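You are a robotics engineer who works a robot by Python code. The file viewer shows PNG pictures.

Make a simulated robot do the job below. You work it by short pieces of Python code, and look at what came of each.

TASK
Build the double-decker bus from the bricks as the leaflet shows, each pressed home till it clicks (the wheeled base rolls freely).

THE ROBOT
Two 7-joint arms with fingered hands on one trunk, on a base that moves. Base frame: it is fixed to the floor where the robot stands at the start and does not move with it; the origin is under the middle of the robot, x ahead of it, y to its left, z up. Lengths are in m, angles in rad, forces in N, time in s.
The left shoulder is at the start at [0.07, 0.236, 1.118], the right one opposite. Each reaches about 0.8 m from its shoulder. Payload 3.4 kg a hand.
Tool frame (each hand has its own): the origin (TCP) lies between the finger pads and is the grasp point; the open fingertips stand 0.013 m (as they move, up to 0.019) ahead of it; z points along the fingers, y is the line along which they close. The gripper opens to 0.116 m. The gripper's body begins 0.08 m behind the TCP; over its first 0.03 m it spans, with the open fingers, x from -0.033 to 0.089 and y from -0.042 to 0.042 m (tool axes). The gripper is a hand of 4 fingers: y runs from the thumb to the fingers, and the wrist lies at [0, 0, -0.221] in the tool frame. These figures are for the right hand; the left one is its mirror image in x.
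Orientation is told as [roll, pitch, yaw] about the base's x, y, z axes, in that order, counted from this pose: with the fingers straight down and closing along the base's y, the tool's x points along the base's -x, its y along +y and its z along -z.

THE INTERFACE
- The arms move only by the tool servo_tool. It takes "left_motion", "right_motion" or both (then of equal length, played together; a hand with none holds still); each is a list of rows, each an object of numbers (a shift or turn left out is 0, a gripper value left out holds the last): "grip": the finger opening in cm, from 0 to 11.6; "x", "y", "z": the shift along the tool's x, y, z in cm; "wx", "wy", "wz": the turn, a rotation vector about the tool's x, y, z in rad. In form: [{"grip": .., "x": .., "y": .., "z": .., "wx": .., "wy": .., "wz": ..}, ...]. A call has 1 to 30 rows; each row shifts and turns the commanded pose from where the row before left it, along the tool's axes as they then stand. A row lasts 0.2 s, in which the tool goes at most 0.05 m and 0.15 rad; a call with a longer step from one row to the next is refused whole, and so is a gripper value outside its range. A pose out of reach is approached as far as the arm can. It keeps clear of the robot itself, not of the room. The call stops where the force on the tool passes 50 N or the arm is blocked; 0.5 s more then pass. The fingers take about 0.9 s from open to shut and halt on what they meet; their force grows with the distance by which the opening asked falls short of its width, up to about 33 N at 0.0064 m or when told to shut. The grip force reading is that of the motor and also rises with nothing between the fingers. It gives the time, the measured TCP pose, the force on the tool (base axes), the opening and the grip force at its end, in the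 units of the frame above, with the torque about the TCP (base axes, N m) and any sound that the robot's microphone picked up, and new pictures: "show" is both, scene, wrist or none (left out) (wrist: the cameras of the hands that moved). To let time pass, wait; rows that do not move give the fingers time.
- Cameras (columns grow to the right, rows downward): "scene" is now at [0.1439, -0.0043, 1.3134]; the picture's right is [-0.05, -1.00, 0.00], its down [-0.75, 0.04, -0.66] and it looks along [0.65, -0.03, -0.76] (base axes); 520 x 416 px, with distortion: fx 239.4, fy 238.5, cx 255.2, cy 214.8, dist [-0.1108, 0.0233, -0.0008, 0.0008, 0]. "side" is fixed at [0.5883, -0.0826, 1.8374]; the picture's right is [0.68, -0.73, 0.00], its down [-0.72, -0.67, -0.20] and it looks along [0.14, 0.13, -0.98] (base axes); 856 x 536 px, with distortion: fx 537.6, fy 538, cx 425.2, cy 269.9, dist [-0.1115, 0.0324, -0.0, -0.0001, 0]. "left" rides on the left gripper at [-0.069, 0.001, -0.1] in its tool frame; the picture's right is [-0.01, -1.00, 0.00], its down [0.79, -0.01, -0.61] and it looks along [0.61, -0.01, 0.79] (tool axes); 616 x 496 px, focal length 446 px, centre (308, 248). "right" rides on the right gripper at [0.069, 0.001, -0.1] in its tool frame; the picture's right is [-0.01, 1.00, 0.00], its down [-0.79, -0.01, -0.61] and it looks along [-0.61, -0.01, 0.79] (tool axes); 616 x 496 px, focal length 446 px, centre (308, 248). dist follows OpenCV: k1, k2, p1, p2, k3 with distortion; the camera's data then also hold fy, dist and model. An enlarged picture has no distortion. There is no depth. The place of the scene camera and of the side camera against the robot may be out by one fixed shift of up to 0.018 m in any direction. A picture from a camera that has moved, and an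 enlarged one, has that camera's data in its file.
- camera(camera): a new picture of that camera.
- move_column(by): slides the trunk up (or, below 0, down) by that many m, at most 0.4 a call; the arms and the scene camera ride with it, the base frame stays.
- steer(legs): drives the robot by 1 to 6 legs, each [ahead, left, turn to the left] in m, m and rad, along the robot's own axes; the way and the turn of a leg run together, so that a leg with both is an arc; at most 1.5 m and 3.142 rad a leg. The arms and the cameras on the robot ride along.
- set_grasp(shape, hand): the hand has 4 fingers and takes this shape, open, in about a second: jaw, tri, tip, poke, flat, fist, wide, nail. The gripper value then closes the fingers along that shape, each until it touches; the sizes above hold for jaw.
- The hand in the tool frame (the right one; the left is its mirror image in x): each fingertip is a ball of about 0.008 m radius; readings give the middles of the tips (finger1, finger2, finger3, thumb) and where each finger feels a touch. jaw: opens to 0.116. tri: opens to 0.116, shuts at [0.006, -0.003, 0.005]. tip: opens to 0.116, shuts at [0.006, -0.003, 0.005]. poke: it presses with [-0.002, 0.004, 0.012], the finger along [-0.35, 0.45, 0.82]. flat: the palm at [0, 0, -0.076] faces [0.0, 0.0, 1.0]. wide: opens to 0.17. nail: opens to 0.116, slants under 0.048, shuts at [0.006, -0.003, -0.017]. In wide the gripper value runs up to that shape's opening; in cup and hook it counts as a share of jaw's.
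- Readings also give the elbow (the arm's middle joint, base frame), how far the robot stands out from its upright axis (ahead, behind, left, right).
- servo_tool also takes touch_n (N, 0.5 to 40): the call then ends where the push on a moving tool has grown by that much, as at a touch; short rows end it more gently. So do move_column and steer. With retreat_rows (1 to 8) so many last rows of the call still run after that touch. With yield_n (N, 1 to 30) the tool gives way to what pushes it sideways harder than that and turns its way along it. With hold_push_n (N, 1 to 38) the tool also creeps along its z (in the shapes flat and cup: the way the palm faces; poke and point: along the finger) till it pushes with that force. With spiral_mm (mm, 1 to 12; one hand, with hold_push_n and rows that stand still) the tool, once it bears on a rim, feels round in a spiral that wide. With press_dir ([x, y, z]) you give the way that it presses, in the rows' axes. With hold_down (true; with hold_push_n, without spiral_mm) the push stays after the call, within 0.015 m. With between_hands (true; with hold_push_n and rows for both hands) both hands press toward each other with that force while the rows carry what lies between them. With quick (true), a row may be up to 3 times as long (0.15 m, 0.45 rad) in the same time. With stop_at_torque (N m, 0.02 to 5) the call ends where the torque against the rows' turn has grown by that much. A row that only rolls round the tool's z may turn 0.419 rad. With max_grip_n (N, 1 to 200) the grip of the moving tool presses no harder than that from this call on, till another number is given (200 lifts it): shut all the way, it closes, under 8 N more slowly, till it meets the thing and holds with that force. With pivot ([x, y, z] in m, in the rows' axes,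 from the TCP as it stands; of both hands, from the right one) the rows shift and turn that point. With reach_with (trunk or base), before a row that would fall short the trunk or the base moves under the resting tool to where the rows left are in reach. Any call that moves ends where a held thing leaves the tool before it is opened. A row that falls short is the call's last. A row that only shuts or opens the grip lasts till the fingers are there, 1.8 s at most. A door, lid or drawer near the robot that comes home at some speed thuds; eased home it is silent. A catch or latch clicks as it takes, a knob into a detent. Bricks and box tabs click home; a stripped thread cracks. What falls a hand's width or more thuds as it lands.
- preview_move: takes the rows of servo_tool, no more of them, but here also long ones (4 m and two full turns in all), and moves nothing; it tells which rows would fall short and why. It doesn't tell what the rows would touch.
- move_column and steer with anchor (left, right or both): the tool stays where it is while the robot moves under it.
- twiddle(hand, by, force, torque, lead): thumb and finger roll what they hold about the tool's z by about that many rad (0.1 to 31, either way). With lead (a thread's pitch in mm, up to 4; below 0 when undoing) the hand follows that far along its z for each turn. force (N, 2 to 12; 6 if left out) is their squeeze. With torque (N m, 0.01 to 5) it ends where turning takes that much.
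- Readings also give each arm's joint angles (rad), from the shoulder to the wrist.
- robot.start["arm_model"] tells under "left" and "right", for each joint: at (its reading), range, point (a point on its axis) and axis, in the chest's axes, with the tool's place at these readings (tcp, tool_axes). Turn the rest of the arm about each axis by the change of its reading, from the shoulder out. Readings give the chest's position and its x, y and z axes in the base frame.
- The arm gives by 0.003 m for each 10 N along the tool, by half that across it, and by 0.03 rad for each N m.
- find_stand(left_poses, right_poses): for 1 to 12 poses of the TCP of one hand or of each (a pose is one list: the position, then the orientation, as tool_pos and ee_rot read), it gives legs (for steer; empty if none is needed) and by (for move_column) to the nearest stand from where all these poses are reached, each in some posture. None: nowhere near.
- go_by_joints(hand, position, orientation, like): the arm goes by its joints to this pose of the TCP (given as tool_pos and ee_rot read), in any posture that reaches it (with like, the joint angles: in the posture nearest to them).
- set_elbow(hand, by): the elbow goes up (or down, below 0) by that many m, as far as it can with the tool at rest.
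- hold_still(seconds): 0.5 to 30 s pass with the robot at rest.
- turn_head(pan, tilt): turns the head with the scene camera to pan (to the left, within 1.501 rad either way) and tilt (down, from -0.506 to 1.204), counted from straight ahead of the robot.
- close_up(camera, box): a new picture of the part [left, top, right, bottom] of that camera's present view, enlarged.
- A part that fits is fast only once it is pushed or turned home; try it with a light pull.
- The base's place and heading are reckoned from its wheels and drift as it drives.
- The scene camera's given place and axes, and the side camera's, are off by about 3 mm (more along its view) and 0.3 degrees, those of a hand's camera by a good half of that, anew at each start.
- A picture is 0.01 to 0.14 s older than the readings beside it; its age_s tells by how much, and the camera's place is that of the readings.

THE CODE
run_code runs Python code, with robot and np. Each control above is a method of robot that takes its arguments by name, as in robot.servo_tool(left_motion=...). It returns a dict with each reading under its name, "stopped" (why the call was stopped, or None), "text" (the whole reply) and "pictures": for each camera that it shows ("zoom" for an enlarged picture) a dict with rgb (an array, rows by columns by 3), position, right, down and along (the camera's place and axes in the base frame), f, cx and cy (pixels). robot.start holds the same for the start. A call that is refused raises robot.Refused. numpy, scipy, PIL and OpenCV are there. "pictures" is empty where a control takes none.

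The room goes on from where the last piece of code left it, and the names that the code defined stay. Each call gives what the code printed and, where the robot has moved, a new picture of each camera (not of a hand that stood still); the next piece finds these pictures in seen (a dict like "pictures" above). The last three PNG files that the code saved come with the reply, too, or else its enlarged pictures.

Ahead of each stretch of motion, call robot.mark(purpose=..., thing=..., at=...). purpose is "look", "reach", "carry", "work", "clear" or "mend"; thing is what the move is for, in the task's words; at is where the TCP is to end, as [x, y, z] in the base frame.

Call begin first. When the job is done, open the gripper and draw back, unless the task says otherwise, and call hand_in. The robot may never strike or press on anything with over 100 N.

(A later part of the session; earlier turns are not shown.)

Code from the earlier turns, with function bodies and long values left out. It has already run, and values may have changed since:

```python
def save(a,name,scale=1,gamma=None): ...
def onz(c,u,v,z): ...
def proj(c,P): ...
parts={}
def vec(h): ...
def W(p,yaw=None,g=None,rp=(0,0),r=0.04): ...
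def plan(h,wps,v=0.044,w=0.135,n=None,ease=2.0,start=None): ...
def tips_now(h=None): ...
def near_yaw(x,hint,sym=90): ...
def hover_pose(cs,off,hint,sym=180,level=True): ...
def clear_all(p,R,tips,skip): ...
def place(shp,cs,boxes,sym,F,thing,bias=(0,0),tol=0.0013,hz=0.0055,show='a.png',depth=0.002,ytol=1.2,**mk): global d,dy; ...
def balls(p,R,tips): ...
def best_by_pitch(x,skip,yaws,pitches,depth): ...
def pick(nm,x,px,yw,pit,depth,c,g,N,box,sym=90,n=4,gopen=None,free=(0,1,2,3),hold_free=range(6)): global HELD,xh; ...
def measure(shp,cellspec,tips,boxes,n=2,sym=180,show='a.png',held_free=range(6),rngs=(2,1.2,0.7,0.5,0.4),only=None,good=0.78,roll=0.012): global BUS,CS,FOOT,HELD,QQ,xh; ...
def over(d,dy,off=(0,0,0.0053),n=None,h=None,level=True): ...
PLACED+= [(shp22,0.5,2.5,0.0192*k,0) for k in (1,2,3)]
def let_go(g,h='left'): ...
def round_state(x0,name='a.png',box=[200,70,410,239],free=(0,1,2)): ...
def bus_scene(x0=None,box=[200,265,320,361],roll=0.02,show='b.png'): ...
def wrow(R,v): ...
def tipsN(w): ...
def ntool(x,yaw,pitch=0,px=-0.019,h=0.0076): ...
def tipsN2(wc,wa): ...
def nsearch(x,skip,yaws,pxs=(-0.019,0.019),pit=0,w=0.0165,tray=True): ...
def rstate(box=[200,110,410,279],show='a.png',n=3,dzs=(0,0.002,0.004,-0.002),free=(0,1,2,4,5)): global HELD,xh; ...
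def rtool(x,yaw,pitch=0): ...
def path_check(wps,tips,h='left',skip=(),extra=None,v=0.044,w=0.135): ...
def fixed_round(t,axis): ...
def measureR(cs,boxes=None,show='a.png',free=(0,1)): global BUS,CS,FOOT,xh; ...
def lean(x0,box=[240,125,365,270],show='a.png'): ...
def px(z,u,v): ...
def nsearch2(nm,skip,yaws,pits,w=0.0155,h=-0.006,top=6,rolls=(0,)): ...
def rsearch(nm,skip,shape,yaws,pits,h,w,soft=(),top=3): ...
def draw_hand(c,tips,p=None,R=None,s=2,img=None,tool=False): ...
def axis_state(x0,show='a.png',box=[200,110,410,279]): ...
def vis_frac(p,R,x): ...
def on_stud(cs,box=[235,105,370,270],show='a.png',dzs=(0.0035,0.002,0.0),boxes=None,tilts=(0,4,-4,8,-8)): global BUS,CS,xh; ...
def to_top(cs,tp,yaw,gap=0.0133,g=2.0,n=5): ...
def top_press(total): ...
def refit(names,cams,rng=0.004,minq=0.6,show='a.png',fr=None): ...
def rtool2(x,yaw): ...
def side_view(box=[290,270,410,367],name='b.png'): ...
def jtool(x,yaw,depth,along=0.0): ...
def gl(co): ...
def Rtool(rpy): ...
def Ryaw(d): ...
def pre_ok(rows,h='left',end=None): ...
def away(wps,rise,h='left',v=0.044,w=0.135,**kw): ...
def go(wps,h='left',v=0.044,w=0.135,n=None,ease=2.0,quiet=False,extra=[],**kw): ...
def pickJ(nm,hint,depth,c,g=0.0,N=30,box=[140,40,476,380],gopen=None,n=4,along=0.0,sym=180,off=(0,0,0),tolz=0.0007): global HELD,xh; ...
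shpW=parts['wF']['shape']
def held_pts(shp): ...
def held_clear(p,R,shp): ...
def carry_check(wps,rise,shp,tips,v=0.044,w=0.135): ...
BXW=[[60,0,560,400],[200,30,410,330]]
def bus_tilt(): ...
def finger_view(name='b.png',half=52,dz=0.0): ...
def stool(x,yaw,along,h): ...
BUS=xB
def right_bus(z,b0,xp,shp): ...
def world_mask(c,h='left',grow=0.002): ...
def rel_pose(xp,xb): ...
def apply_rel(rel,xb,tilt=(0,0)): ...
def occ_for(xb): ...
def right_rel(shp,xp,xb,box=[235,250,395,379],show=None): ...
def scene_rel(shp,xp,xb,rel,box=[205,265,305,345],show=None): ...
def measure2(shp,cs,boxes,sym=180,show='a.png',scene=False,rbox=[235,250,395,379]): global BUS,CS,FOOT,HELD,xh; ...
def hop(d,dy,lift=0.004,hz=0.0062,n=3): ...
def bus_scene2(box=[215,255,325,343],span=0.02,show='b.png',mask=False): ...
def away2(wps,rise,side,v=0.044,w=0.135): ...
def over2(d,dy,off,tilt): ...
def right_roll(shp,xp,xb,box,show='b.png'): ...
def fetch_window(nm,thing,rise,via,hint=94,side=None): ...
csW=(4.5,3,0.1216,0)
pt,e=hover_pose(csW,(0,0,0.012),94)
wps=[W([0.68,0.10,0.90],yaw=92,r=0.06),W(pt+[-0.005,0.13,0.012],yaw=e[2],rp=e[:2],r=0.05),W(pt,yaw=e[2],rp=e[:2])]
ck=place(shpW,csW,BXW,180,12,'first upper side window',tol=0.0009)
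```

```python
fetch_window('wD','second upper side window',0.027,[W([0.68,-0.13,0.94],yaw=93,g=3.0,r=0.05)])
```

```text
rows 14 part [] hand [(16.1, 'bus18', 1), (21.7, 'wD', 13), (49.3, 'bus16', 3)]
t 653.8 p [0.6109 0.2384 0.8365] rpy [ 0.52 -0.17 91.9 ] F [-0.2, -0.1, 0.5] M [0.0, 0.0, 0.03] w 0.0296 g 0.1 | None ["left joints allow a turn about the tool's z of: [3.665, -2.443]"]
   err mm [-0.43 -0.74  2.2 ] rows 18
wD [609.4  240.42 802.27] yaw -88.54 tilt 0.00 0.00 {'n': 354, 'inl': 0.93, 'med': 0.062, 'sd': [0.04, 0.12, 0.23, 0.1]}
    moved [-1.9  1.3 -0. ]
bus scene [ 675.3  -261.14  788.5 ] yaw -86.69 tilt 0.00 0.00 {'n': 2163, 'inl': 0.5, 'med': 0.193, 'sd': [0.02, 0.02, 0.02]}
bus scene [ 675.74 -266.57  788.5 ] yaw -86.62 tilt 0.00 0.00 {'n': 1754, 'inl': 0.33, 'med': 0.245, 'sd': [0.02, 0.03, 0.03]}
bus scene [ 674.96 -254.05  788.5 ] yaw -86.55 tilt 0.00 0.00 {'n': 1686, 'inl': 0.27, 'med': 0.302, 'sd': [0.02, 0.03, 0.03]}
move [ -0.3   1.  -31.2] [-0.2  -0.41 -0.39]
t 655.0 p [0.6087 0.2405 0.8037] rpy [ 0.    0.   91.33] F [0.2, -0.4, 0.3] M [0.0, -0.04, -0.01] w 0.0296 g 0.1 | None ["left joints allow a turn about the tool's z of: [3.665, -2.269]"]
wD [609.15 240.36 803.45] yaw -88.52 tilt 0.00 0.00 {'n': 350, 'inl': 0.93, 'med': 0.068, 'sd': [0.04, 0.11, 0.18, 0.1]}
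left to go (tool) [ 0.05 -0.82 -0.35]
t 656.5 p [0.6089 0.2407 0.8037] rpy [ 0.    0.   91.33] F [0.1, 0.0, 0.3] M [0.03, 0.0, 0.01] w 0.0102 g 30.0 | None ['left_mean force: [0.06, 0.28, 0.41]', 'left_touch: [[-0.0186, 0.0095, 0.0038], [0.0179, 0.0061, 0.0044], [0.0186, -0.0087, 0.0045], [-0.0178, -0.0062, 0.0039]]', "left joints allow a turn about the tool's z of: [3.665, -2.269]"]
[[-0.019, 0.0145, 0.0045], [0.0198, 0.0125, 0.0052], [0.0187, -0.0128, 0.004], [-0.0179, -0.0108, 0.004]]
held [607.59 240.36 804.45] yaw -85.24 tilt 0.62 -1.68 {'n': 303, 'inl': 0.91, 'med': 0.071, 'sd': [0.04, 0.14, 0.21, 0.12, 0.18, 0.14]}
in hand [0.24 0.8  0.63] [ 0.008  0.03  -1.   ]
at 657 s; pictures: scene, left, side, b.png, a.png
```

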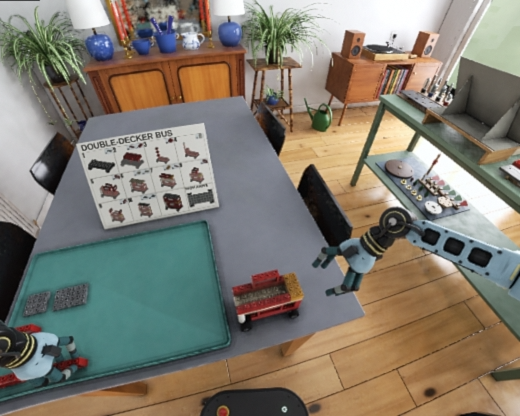

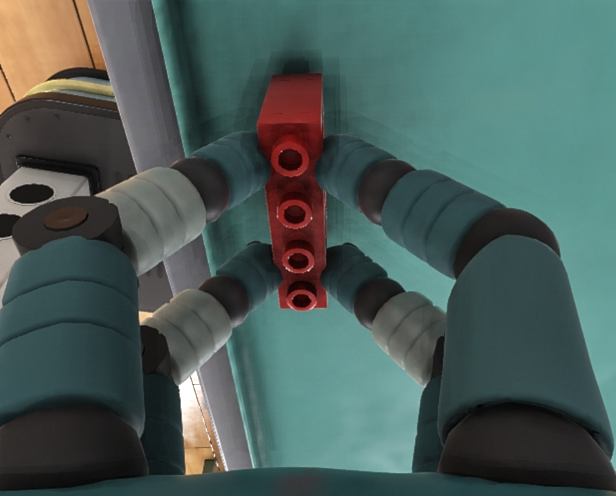

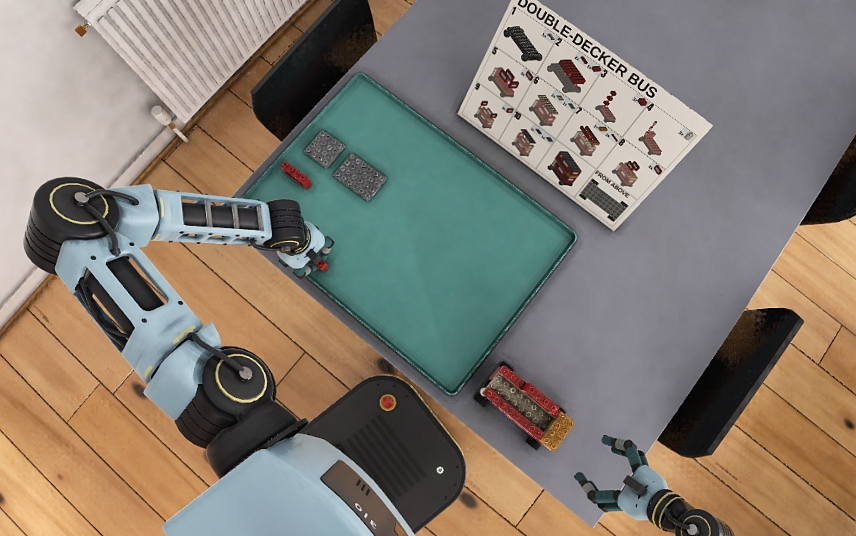

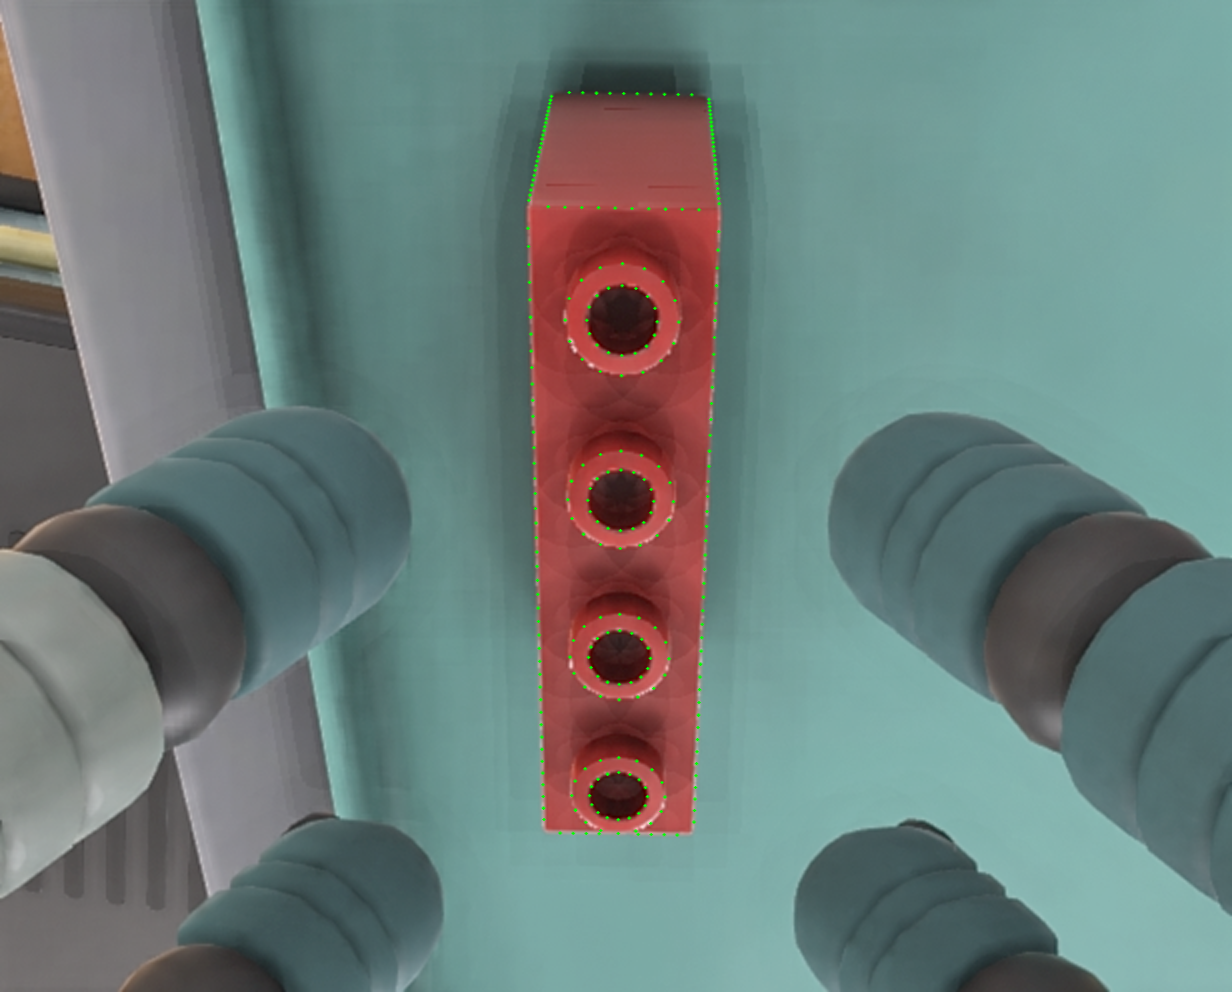

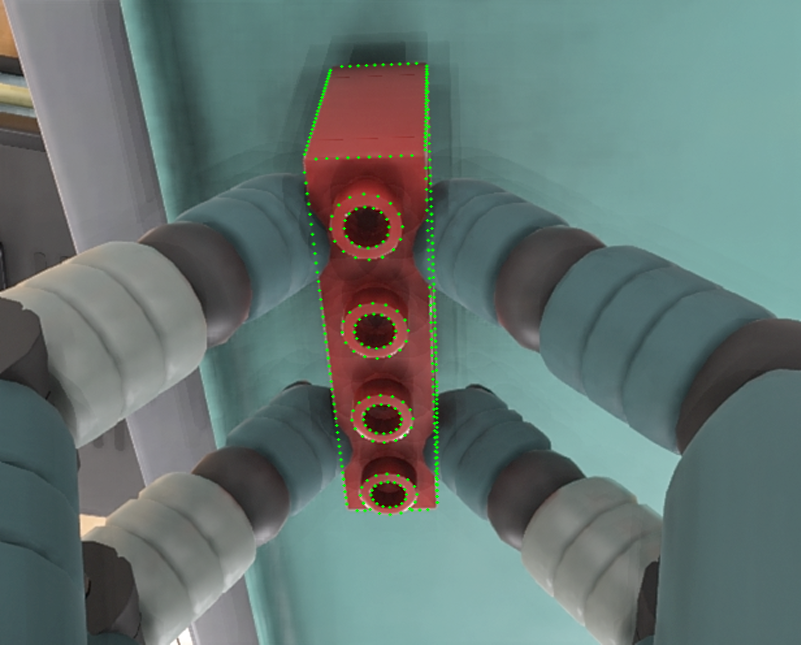

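```python
csW=(4.5,0,0.1216,0)
pt,e=hover_pose(csW,(0,0,0.012),94); print(pt,e)
robot.mark(purpose='carry',thing='second upper side window',at=list(map(float,pt)))
wps=[W([0.63,0.12,0.90],yaw=91,r=0.06),W(pt+[-0.007,0.13,0.012],yaw=e[2],rp=e[:2],r=0.05),W(pt,yaw=e[2],rp=e[:2])]
carry_check(wps,0.03,shpW,tips_now())
away(wps,0.03); print(tips_now())
d,dy=measure(shpW,csW,tips_now(),BXW)
z=side_view([190,300,430,494])
```

```text
[ 0.651954   -0.25992663  0.92580424] [ 1.70100508  0.47736629 89.84142954]
rows 14 part [(7.9, 'bus17', 13), (87.0, 'wB', 0), (174.5, 'g46', 3)] hand [(16.5, 'bus18', 13), (45.4, 'bus17', 10), (95.8, 'wB', 0), (173.7, 'g46', 2)]
t 660.8 p [ 0.653  -0.2594  0.927 ] rpy [ 1.43  0.4  90.18] F [0.0, 0.0, -0.8] M [0.0, 0.0, -0.02] w 0.0103 g 30.2 | None ['left_touch: [[-0.0195, 0.0088, 0.0044], [0.0184, 0.0075, 0.0051], [0.0188, -0.0077, 0.0032], [-0.0181, -0.0056, 0.0042]]', "left joints allow a turn about the tool's z of: [4.712, -1.396]"]
   err mm [1.05 0.53 1.2 ] rows 18
[[-0.019, 0.0145, 0.0045], [0.0198, 0.0125, 0.0052], [0.0187, -0.0128, 0.004], [-0.0185, -0.0109, 0.0041]]
held [ 652.48 -261.33  926.88] yaw -86.64 tilt 0.16 -0.35 {'n': 609, 'inl': 0.88, 'med': 0.069, 'sd': [0.03, 0.09, 0.14, 0.08, 0.11, 0.1]}
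bus  [ 675.38 -259.47  790.86] yaw -86.87 tilt 0.00 0.00 {'n': 852, 'inl': 0.72, 'med': 0.12, 'sd': [0.04, 0.05, 0.14, 0.06]}
FOOT off along/across/up [ 0.51  1.28 14.42] yaw 0.23 in hand [0.24 0.51 0.64]
at 661 s; pictures: scene, left, side, a.png, b.png
```

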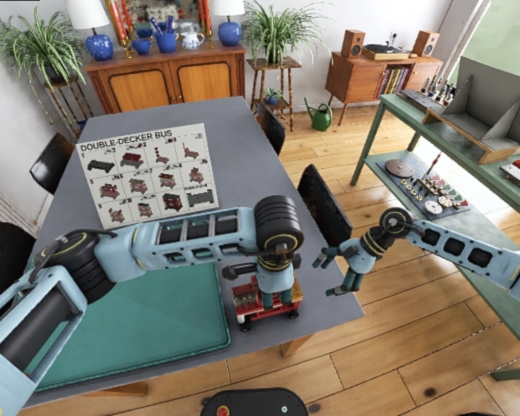

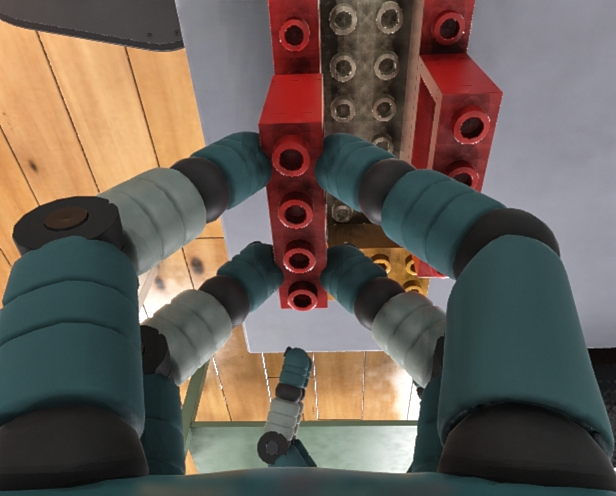

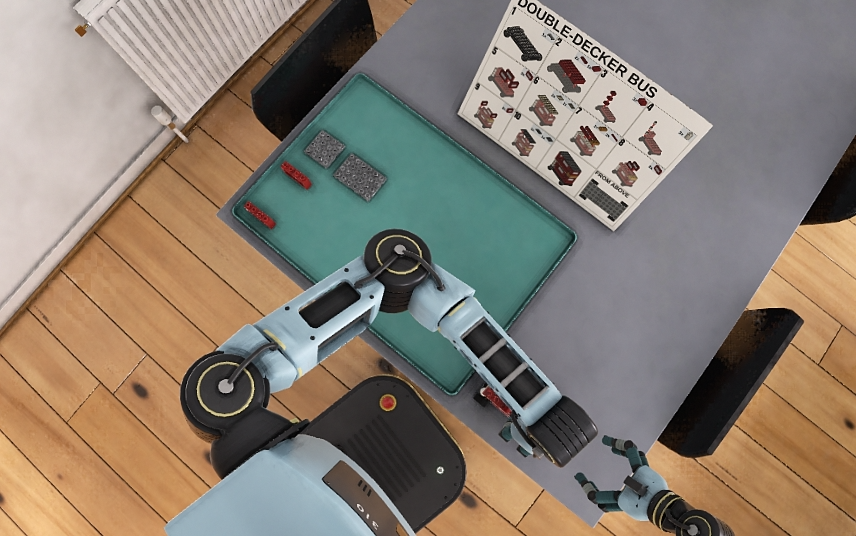

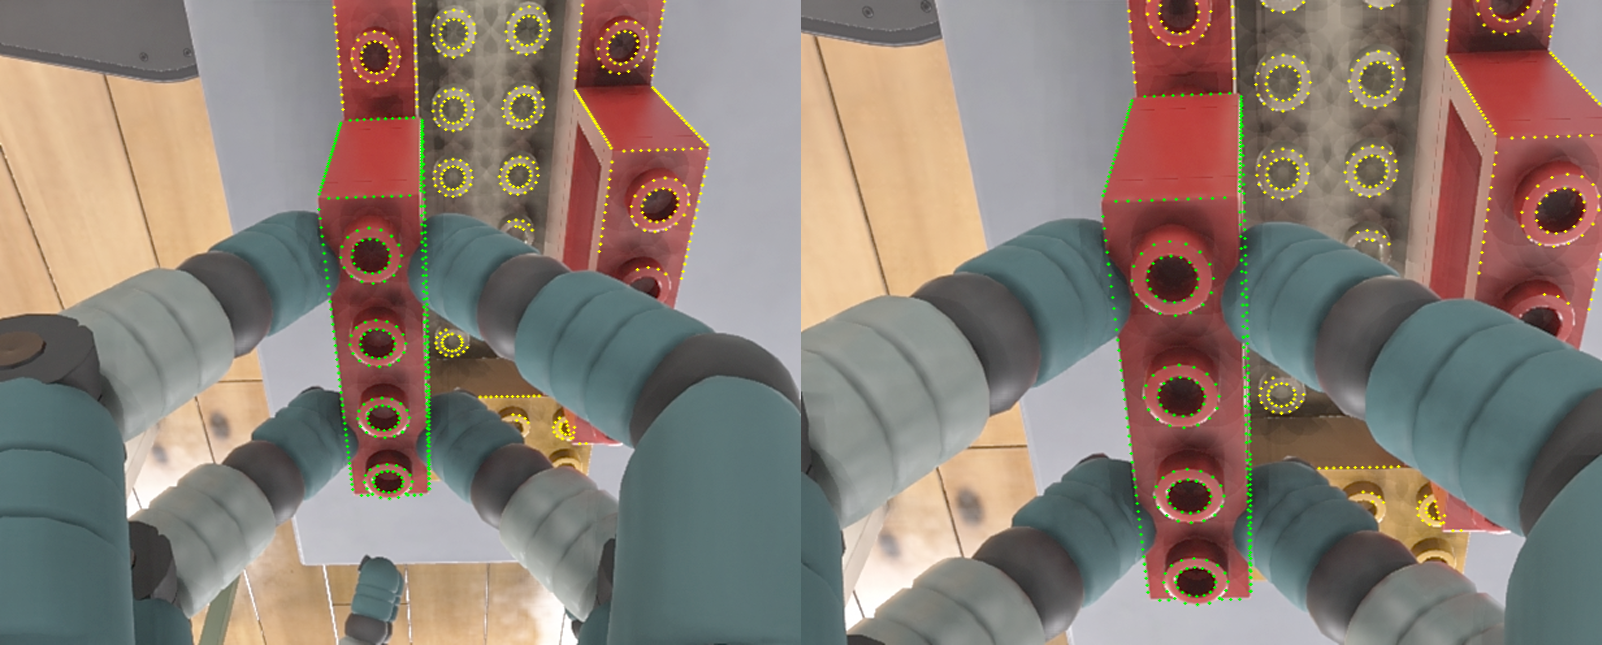

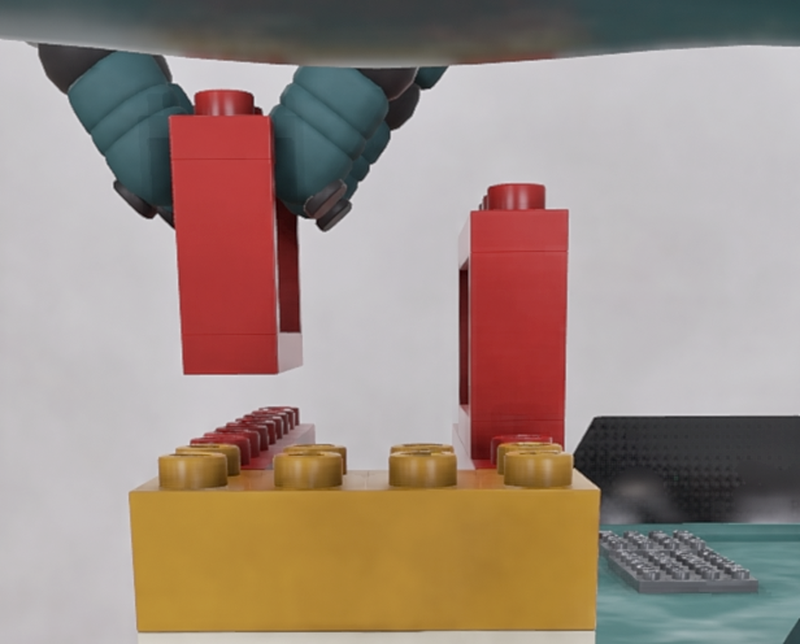

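```python
ck=place(shpW,csW,BXW,180,12,'second upper side window',tol=0.0009); print(ck)
z=side_view([190,300,430,494])
```

```text
t 662.4 p [ 0.6524 -0.2597  0.9199] rpy [ 1.55  0.4  89.78] F [-0.4, 0.9, -0.3] M [-0.01, 0.03, 0.02] w 0.0102 g 29.9 | None ['left_touch: [[-0.0186, 0.0095, 0.0038], [0.0174, 0.0078, 0.0049], [0.0198, -0.0074, 0.0041], [-0.0184, -0.006, 0.004]]', "left joints allow a turn about the tool's z of: [4.712, -1.396]"]
held [ 650.96 -260.35  918.16] yaw -87.09 tilt 0.09 -0.56 {'n': 610, 'inl': 0.88, 'med': 0.068, 'sd': [0.03, 0.09, 0.13, 0.1, 0.11, 0.13]}
bus  [ 674.94 -258.91  790.81] yaw -86.91 tilt 0.00 0.00 {'n': 827, 'inl': 0.74, 'med': 0.113, 'sd': [0.04, 0.05, 0.12, 0.06]}
FOOT off along/across/up [0.1  0.35 5.75] yaw -0.18 in hand [0.21 0.36 0.64]
t 663.6 p [ 0.65   -0.2581  0.9179] rpy [ 1.55  0.4  89.84] F [1.0, -0.8, 5.4] M [-0.02, -0.04, 0.05] w 0.0103 g 30.1 | None ['left_touch: [[-0.0188, 0.0094, 0.0039], [0.0179, 0.0069, 0.0055], [0.0196, -0.0093, 0.0044], [-0.0184, -0.0067, 0.0044]]', "left joints allow a turn about the tool's z of: [4.712, -1.396]"]
held [ 651.15 -260.89  915.75] yaw -86.80 tilt -0.03 -0.61 {'n': 608, 'inl': 0.89, 'med': 0.067, 'sd': [0.03, 0.09, 0.13, 0.08, 0.11, 0.09]}
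bus  [ 675.19 -259.65  790.46] yaw -86.84 tilt 0.00 0.00 {'n': 861, 'inl': 0.73, 'med': 0.119, 'sd': [0.04, 0.05, 0.12, 0.05]}
FOOT off along/across/up [-0.04  0.34  3.69] yaw 0.04 in hand [0.22 0.34 0.37]
t 664.6 p [ 0.6514 -0.2588  0.9134] rpy [ 1.32  0.46 89.84] F [0.1, -0.4, 14.4] M [-0.02, -0.01, 0.06] w 0.0106 g 29.5 | None ['left_touch: [[-0.0195, 0.0096, 0.0047], [0.0182, 0.0073, 0.004], [0.0186, -0.0085, 0.0047], [-0.0179, -0.0076, 0.0046]]', "left joints allow a turn about the tool's z of: [4.712, -1.571]", 'heard: click']
held [ 649.44 -259.3   913.26] yaw -86.88 tilt -0.14 -0.34 {'n': 580, 'inl': 0.94, 'med': 0.064, 'sd': [0.03, 0.09, 0.14, 0.08, 0.11, 0.1]}
bus  [ 673.32 -258.1   791.26] yaw -86.76 tilt 0.00 0.00 {'n': 895, 'inl': 0.73, 'med': 0.121, 'sd': [0.04, 0.05, 0.13, 0.05]}
FOOT off along/across/up [-0.05  0.31  0.4 ] yaw -0.12 in hand [ 0.2   0.08 -0.11]
click True [[-0.0196, 0.0129, 0.004], [0.0187, 0.0114, 0.0038], [0.0187, -0.0128, 0.004], [-0.0185, -0.0109, 0.0041]]
True
at 665 s; pictures: scene, left, side, a.png, b.png
```

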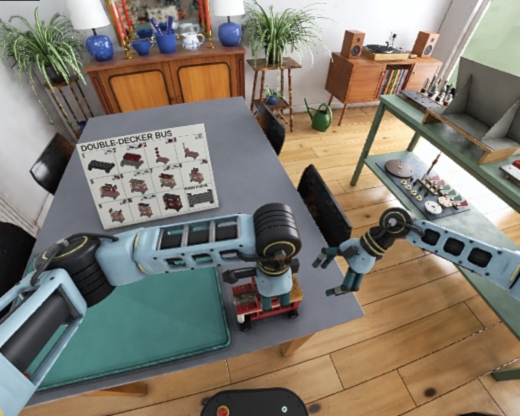

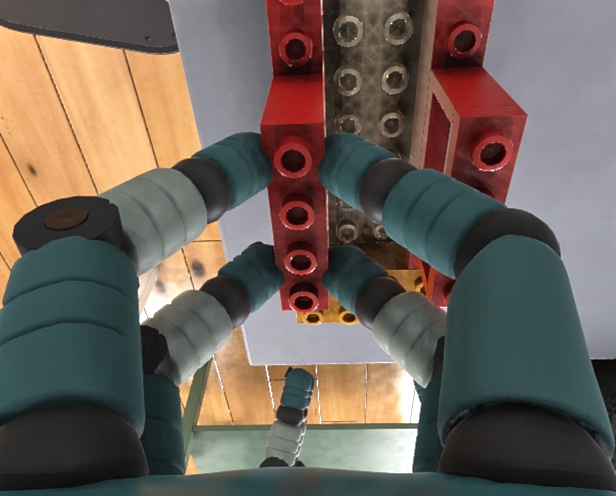

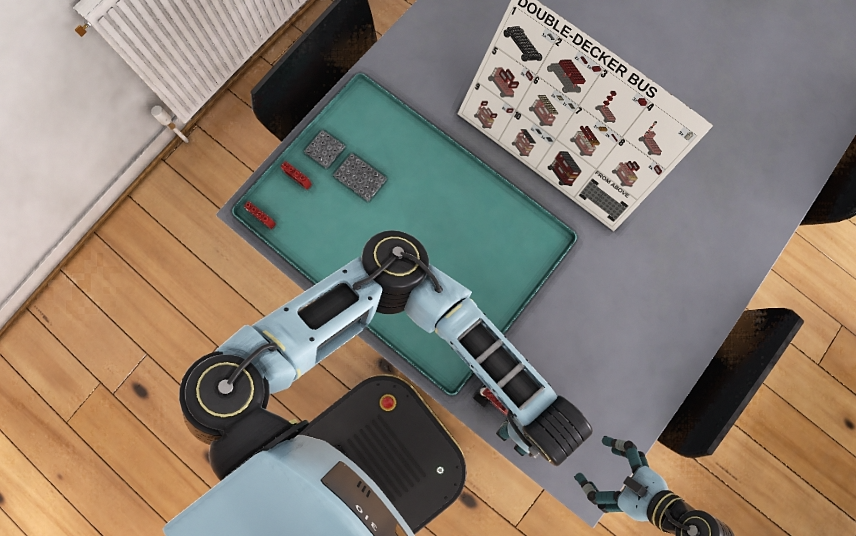

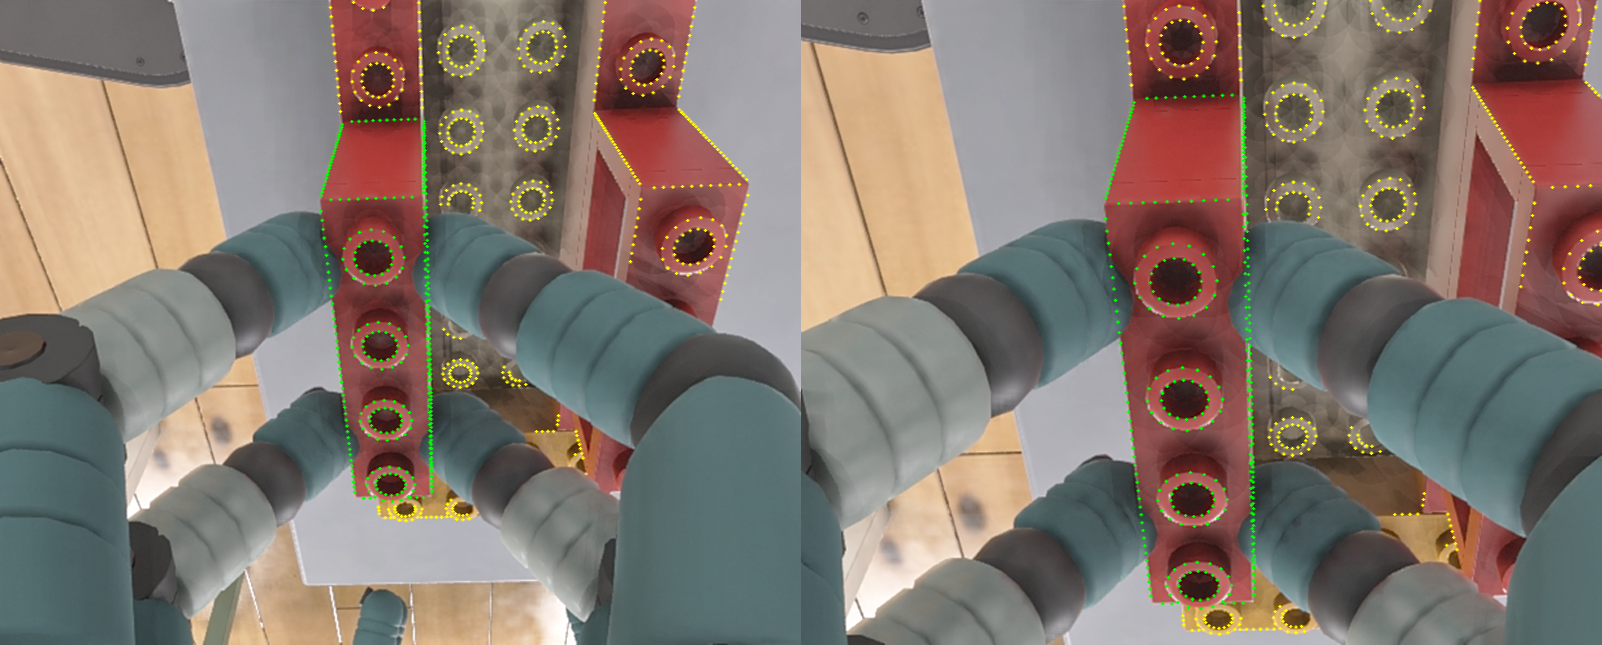

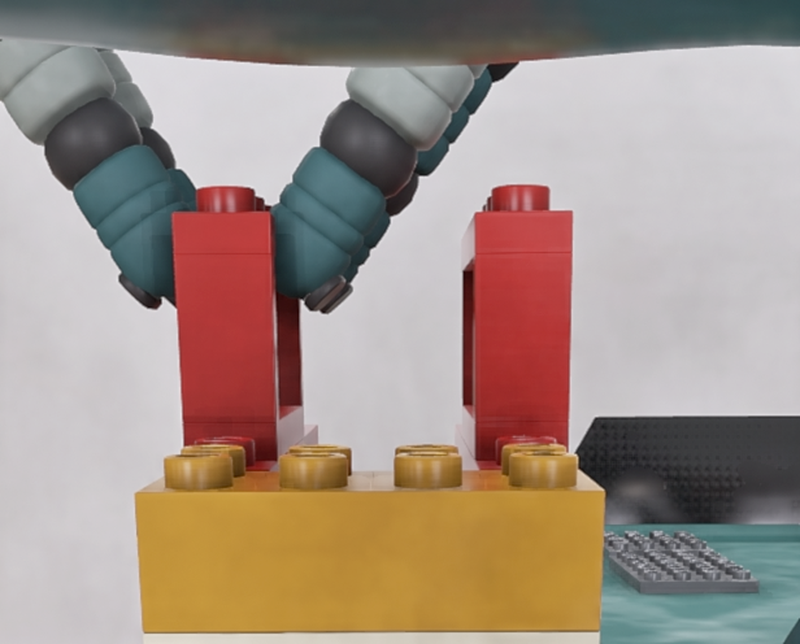

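```python
PLACED.append((shpW,)+csW); BUS[:3]=[0.6751,-0.2588,0.7914]
robot.mark(purpose='clear',thing='second upper side window',at=[0.651,-0.259,0.915])
r=let_go(2.6)
for nm,dz in (('wA',0.002),('wB',0.002),('g44',-0.006),('g46',-0.006)):
    x=parts[nm]['x']; yw=near_yaw(x,94,180); st=vec('left'); st[2]+=0.0
    rows,X=plan('left',[W([0.68,-0.13,0.94],yaw=93,r=0.05),W(x[:3]+[0,-0.03,0.06],yaw=yw,r=0.03),W(x[:3]+[0,0,dz],yaw=yw)])
    print(nm,len(rows),robot.preview_move(left_motion=rows)['text'][:260])
```

```text
t 666.2 p [ 0.6509 -0.2589  0.9153] rpy [ 1.6   0.4  89.67] F [0.3, -0.1, 0.7] M [0.0, 0.01, 0.01] w 0.0262 g 0.1 | None ['left_mean force: [0.07, -0.15, 0.66]', "left joints allow a turn about the tool's z of: [4.712, -1.396]"]
   rows 4 tips [[-0.0186, 0.0223, 0.0049], [0.0196, 0.0213, 0.0051], [0.0188, -0.0222, 0.0044], [-0.019, -0.0207, 0.0051]] touch None
wA 18 every row is in reach
left fingertips at the last pose, as now bent (base frame): [[0.685, 0.41, 0.795], [0.69, 0.373, 0.795], [0.732, 0.377, 0.795], [0.728, 0.415, 0.795]]
wB 18 every row is in reach
left fingertips at the last pose, as now bent (base frame): [[0.572, 0.403, 0.796], [0.577, 0.365, 0.796], [0.62, 0.37, 0.796], [0.615, 0.407, 0.796]]
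g44 19 every row is in reach
left fingertips at the last pose, as now bent (base frame): [[0.768, 0.415, 0.756], [0.773, 0.378, 0.756], [0.815, 0.382, 0.756], [0.81, 0.42, 0.756]]
g46 17 every row is in reach
left fingertips at the last pose, as now bent (base frame): [[0.774, 0.314, 0.757], [0.779, 0.276, 0.757], [0.822, 0.281, 0.757], [0.817, 0.319, 0.757]]
at 666 s; pictures: scene, left, side
```

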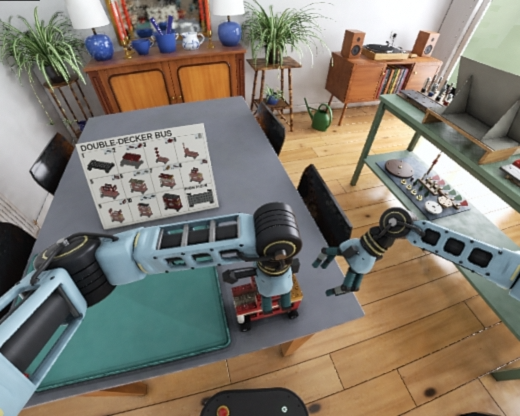

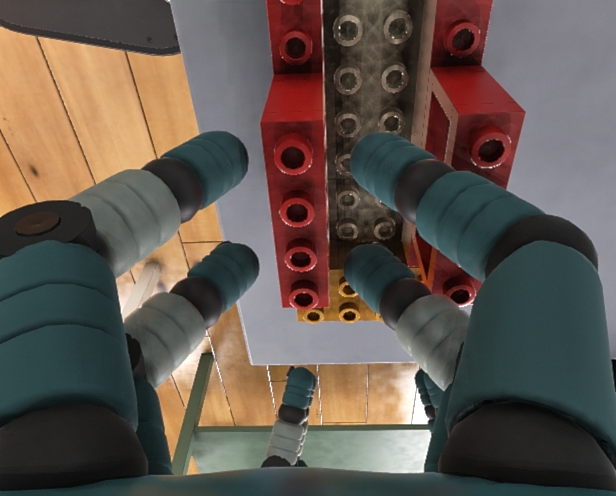

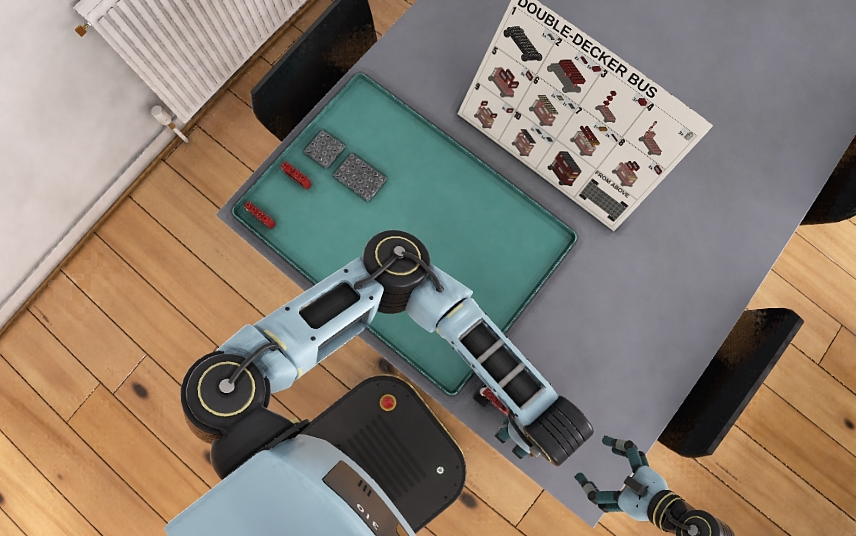

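```python
cs_=robot.camera(camera='side')['pictures']['side']
for uv in ((252,95),(300,40),(345,0),(280,140),(222,213),(400,10)):
    print(uv,[np.round(onz(cs_,*uv,z_)[:2],3).tolist() for z_ in (0.76,0.85,0.95)])
cr=robot.camera(camera='right')['pictures']['right']; save(cr['rgb'][::-1,::-1].copy(),'a.png',1.5)
for zz in (0.80,0.85,0.90): print(zz,[ (np.array([615,495])-proj(cr,np.array([[xx,0.58,zz]]))[0]).round().tolist() for xx in (0.8,1.0)])
```

```text
(252, 95) [[0.774, 0.619], [0.759, 0.561], [0.741, 0.495]]
(300, 40) [[0.944, 0.64], [0.915, 0.58], [0.881, 0.513]]
(345, 0) [[1.09, 0.64], [1.049, 0.58], [1.002, 0.513]]
(280, 140) [[0.742, 0.492], [0.729, 0.444], [0.715, 0.39]]
(222, 213) [[0.542, 0.463], [0.546, 0.418], [0.55, 0.367]]
(400, 10) [[1.157, 0.525], [1.11, 0.475], [1.057, 0.418]]
0.8 [[378.0, 142.0], [462.0, 142.0]]
0.85 [[379.0, 121.0], [464.0, 121.0]]
0.9 [[380.0, 99.0], [466.0, 98.0]]
at 666 s; pictures: a.png
```

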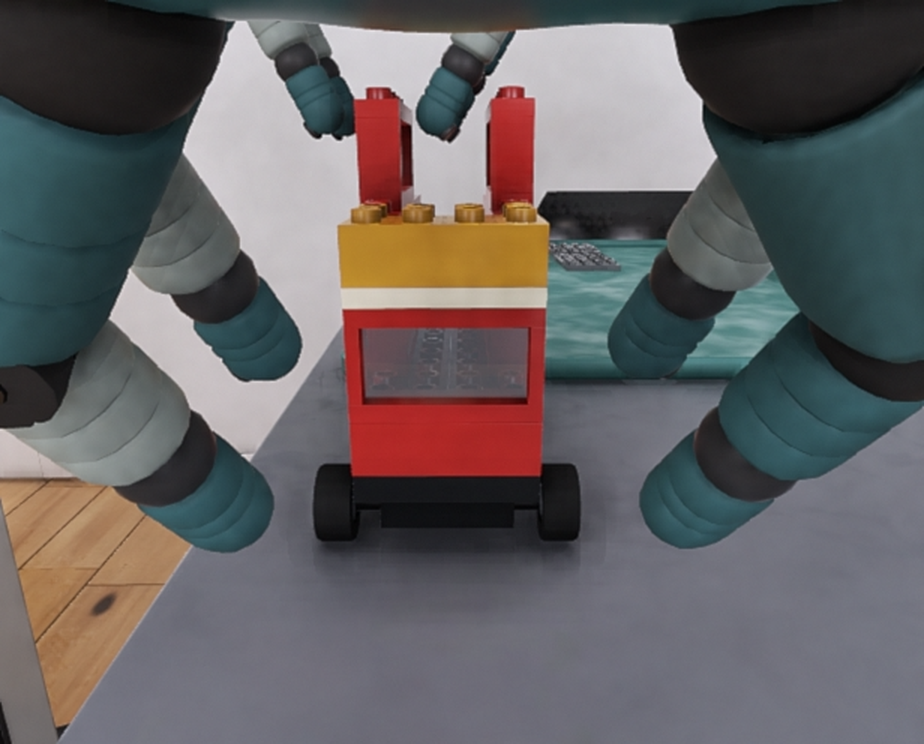

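```python
fetch_window('wA','rear upper window',0.027,[W([0.655,-0.13,0.94],yaw=91,g=3.0,r=0.05)])
```

```text
rows 18 part [] hand [(17.6, 'bus19', 1), (20.7, 'bus18', 2), (21.7, 'wA', 17), (50.2, 'bus16', 3)]
t 671.7 p [0.7089 0.3938 0.8292] rpy [-0.17  0.34 95.63] F [0.0, 0.0, 0.3] M [0.0, -0.05, -0.01] w 0.0293 g 0.0 | None ["left joints allow a turn about the tool's z of: [2.967, -2.967]"]
   err mm [-2.12  0.18 -4.11] rows 22
wA [709.73 393.31 802.37] yaw -84.70 tilt 0.00 0.00 {'n': 352, 'inl': 0.92, 'med': 0.066, 'sd': [0.04, 0.14, 0.25, 0.1]}
    moved [-1.3 -0.3  1.1]
bus scene [ 675.3 -260.8  788.5] yaw -86.73 tilt 0.00 0.00 {'n': 2094, 'inl': 0.48, 'med': 0.205, 'sd': [0.02, 0.02, 0.02]}
bus scene [ 675.73 -266.28  788.5 ] yaw -86.65 tilt 0.00 0.00 {'n': 1736, 'inl': 0.32, 'med': 0.264, 'sd': [0.02, 0.03, 0.03]}
bus scene [ 674.97 -253.74  788.5 ] yaw -86.59 tilt 0.00 0.00 {'n': 1621, 'inl': 0.28, 'med': 0.296, 'sd': [0.02, 0.03, 0.03]}
move [  2.4   0.3 -24.6] [ 0.33  0.16 -0.25]
t 672.9 p [0.7102 0.3941 0.8035] rpy [ 0.34 -0.23 95.63] F [-0.7, -0.4, -0.5] M [0.0, -0.02, -0.01] w 0.0293 g 0.0 | None ["left joints allow a turn about the tool's z of: [2.967, -2.967]"]
wA [710.66 392.06 802.36] yaw -84.67 tilt 0.00 0.00 {'n': 350, 'inl': 0.92, 'med': 0.067, 'sd': [0.04, 0.12, 0.19, 0.1]}
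left to go (tool) [ 0.42  0.41 -0.03]
t 674.1 p [0.7103 0.3941 0.8034] rpy [ 0.23 -0.29 95.63] F [0.1, 0.8, 0.2] M [-0.02, 0.02, 0.04] w 0.0114 g 29.9 | None ['left_mean force: [0.13, -0.08, 0.12]', 'left_touch: [[-0.019, 0.0088, 0.0039], [0.0185, 0.0068, 0.0036], [0.0193, -0.009, 0.0038], [-0.0175, -0.0071, 0.0043]]', "left joints allow a turn about the tool's z of: [2.967, -2.967]"]
[[-0.019, 0.0134, 0.004], [0.0192, 0.0123, 0.0044], [0.019, -0.0133, 0.0035], [-0.0184, -0.0122, 0.004]]
held [711.52 392.2  803.42] yaw -82.21 tilt 0.03 -0.44 {'n': 281, 'inl': 0.91, 'med': 0.051, 'sd': [0.04, 0.12, 0.19, 0.12, 0.16, 0.19]}
in hand [ 0.4  -0.34  0.87] [-0.006  0.012 -1.   ]
at 674 s; pictures: scene, left, side, b.png, a.png
```

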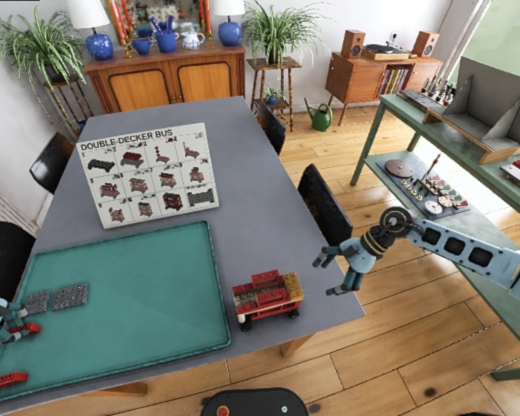

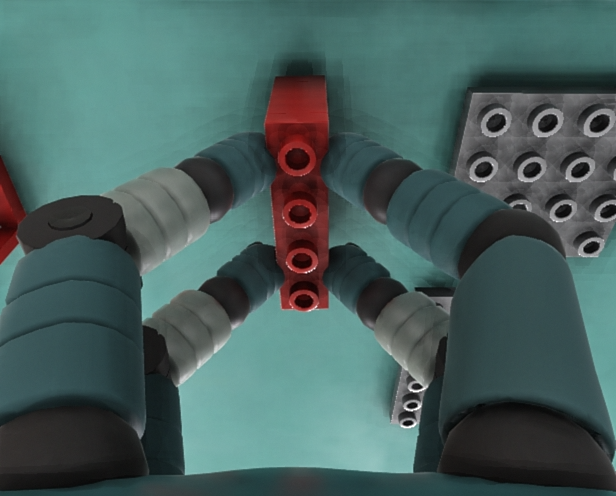

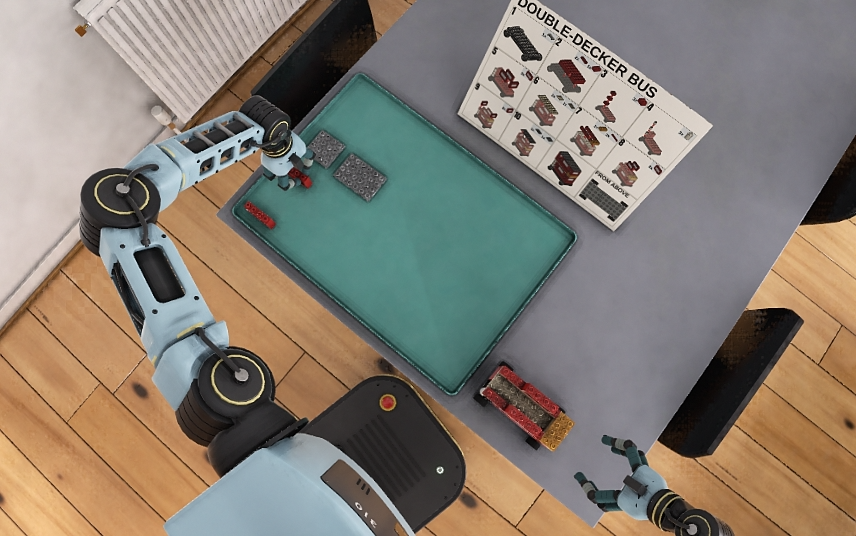

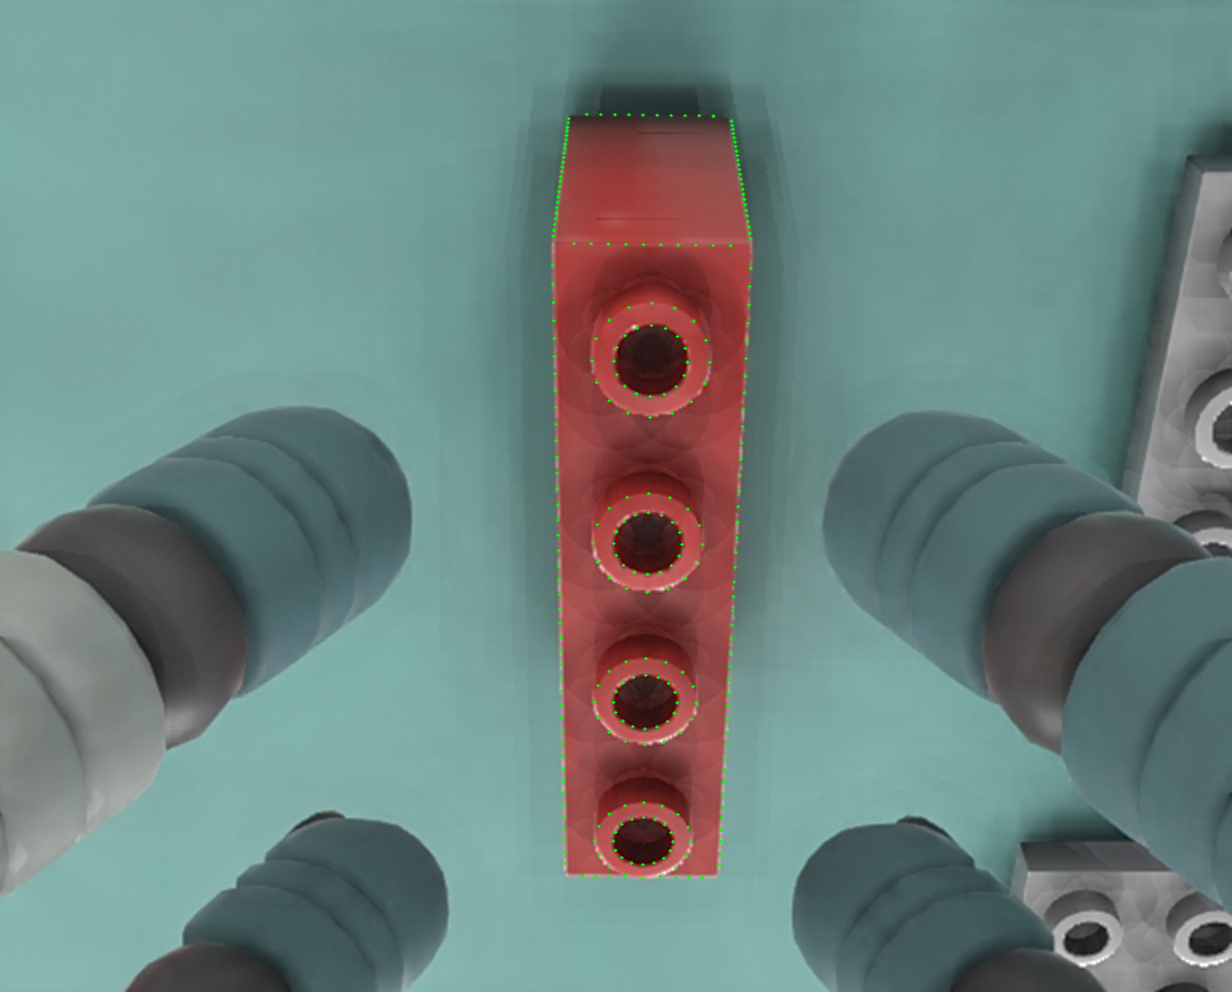

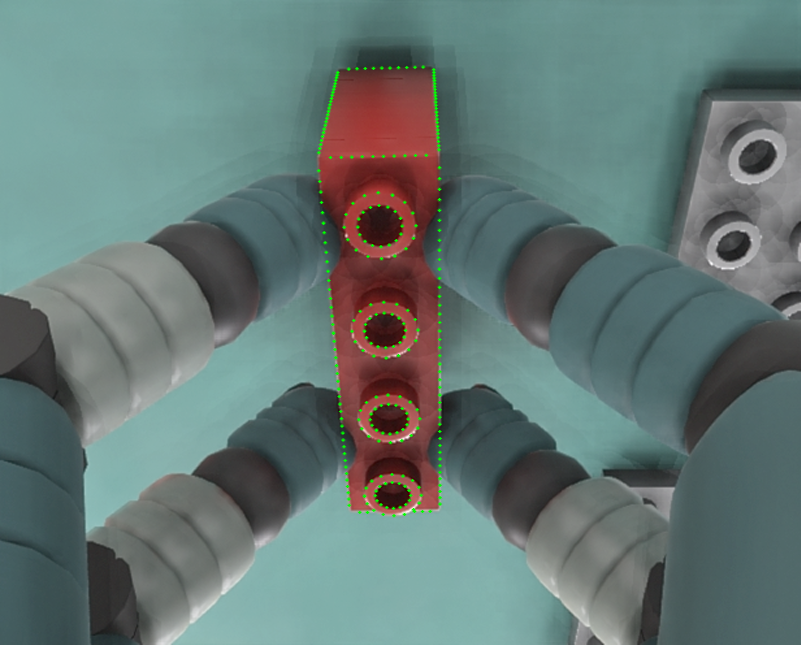

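```python
csW=(0,1.5,0.1216,1)
pt,e=hover_pose(csW,(-0.002,0,0.013),4); print(pt,e)
robot.mark(purpose='carry',thing='rear upper window',at=list(map(float,pt)))
wps=[W([0.70,0.28,0.88],yaw=85,r=0.06),W(pt+[-0.002,0.09,0.010],yaw=e[2],rp=e[:2],r=0.04),W(pt,yaw=e[2],rp=e[:2])]
carry_check(wps,0.03,shpW,tips_now())
away(wps,0.03); print(tips_now())
BXR=([116,0,616,400],[200,30,460,330])
d,dy=measure(shpW,csW,tips_now(),BXR)
z=side_view([190,300,430,494])
```

```text
[ 0.67131116 -0.1845789   0.9268794 ] [ 0.66800435 -0.34311633  1.02213706]
rows 18 part [(8.9, 'bus16', 17), (9.5, 'bus17', 17), (50.1, 'g44', 0), (51.1, 'g46', 0)] hand [(19.9, 'bus18', 17), (40.5, 'bus16', 16), (63.4, 'g44', 0), (76.9, 'g46', 1)]
t 679.8 p [ 0.6711 -0.1855  0.9312] rpy [ 0.46 -0.4   0.97] F [-0.1, -0.4, -0.1] M [-0.02, -0.01, 0.02] w 0.0126 g 29.6 | None ['left_touch: [[-0.0182, 0.008, 0.004], [0.0178, 0.0076, 0.0043], [0.0191, -0.0092, 0.0033], [-0.0188, -0.007, 0.003]]', "left joints allow a turn about the tool's z of: [3.142, -2.967]"]
   err mm [-0.21 -0.92  4.32] rows 22
[[-0.019, 0.0134, 0.004], [0.0192, 0.0123, 0.0044], [0.019, -0.0133, 0.0035], [-0.0189, -0.012, 0.0036]]
held [ 669.47 -185.83  928.81] yaw -177.05 tilt -1.37 -0.50 {'n': 561, 'inl': 0.91, 'med': 0.055, 'sd': [0.09, 0.03, 0.13, 0.1, 0.14, 0.11]}
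bus  [ 674.56 -258.05  791.54] yaw -86.73 tilt 0.00 0.00 {'n': 1229, 'inl': 0.6, 'med': 0.143, 'sd': [0.04, 0.04, 0.11, 0.04]}
FOOT off along/across/up [ 0.54 -0.68 15.69] yaw -0.32 in hand [ 0.18 -0.11  0.64]
at 680 s; pictures: scene, left, side, a.png, b.png
```

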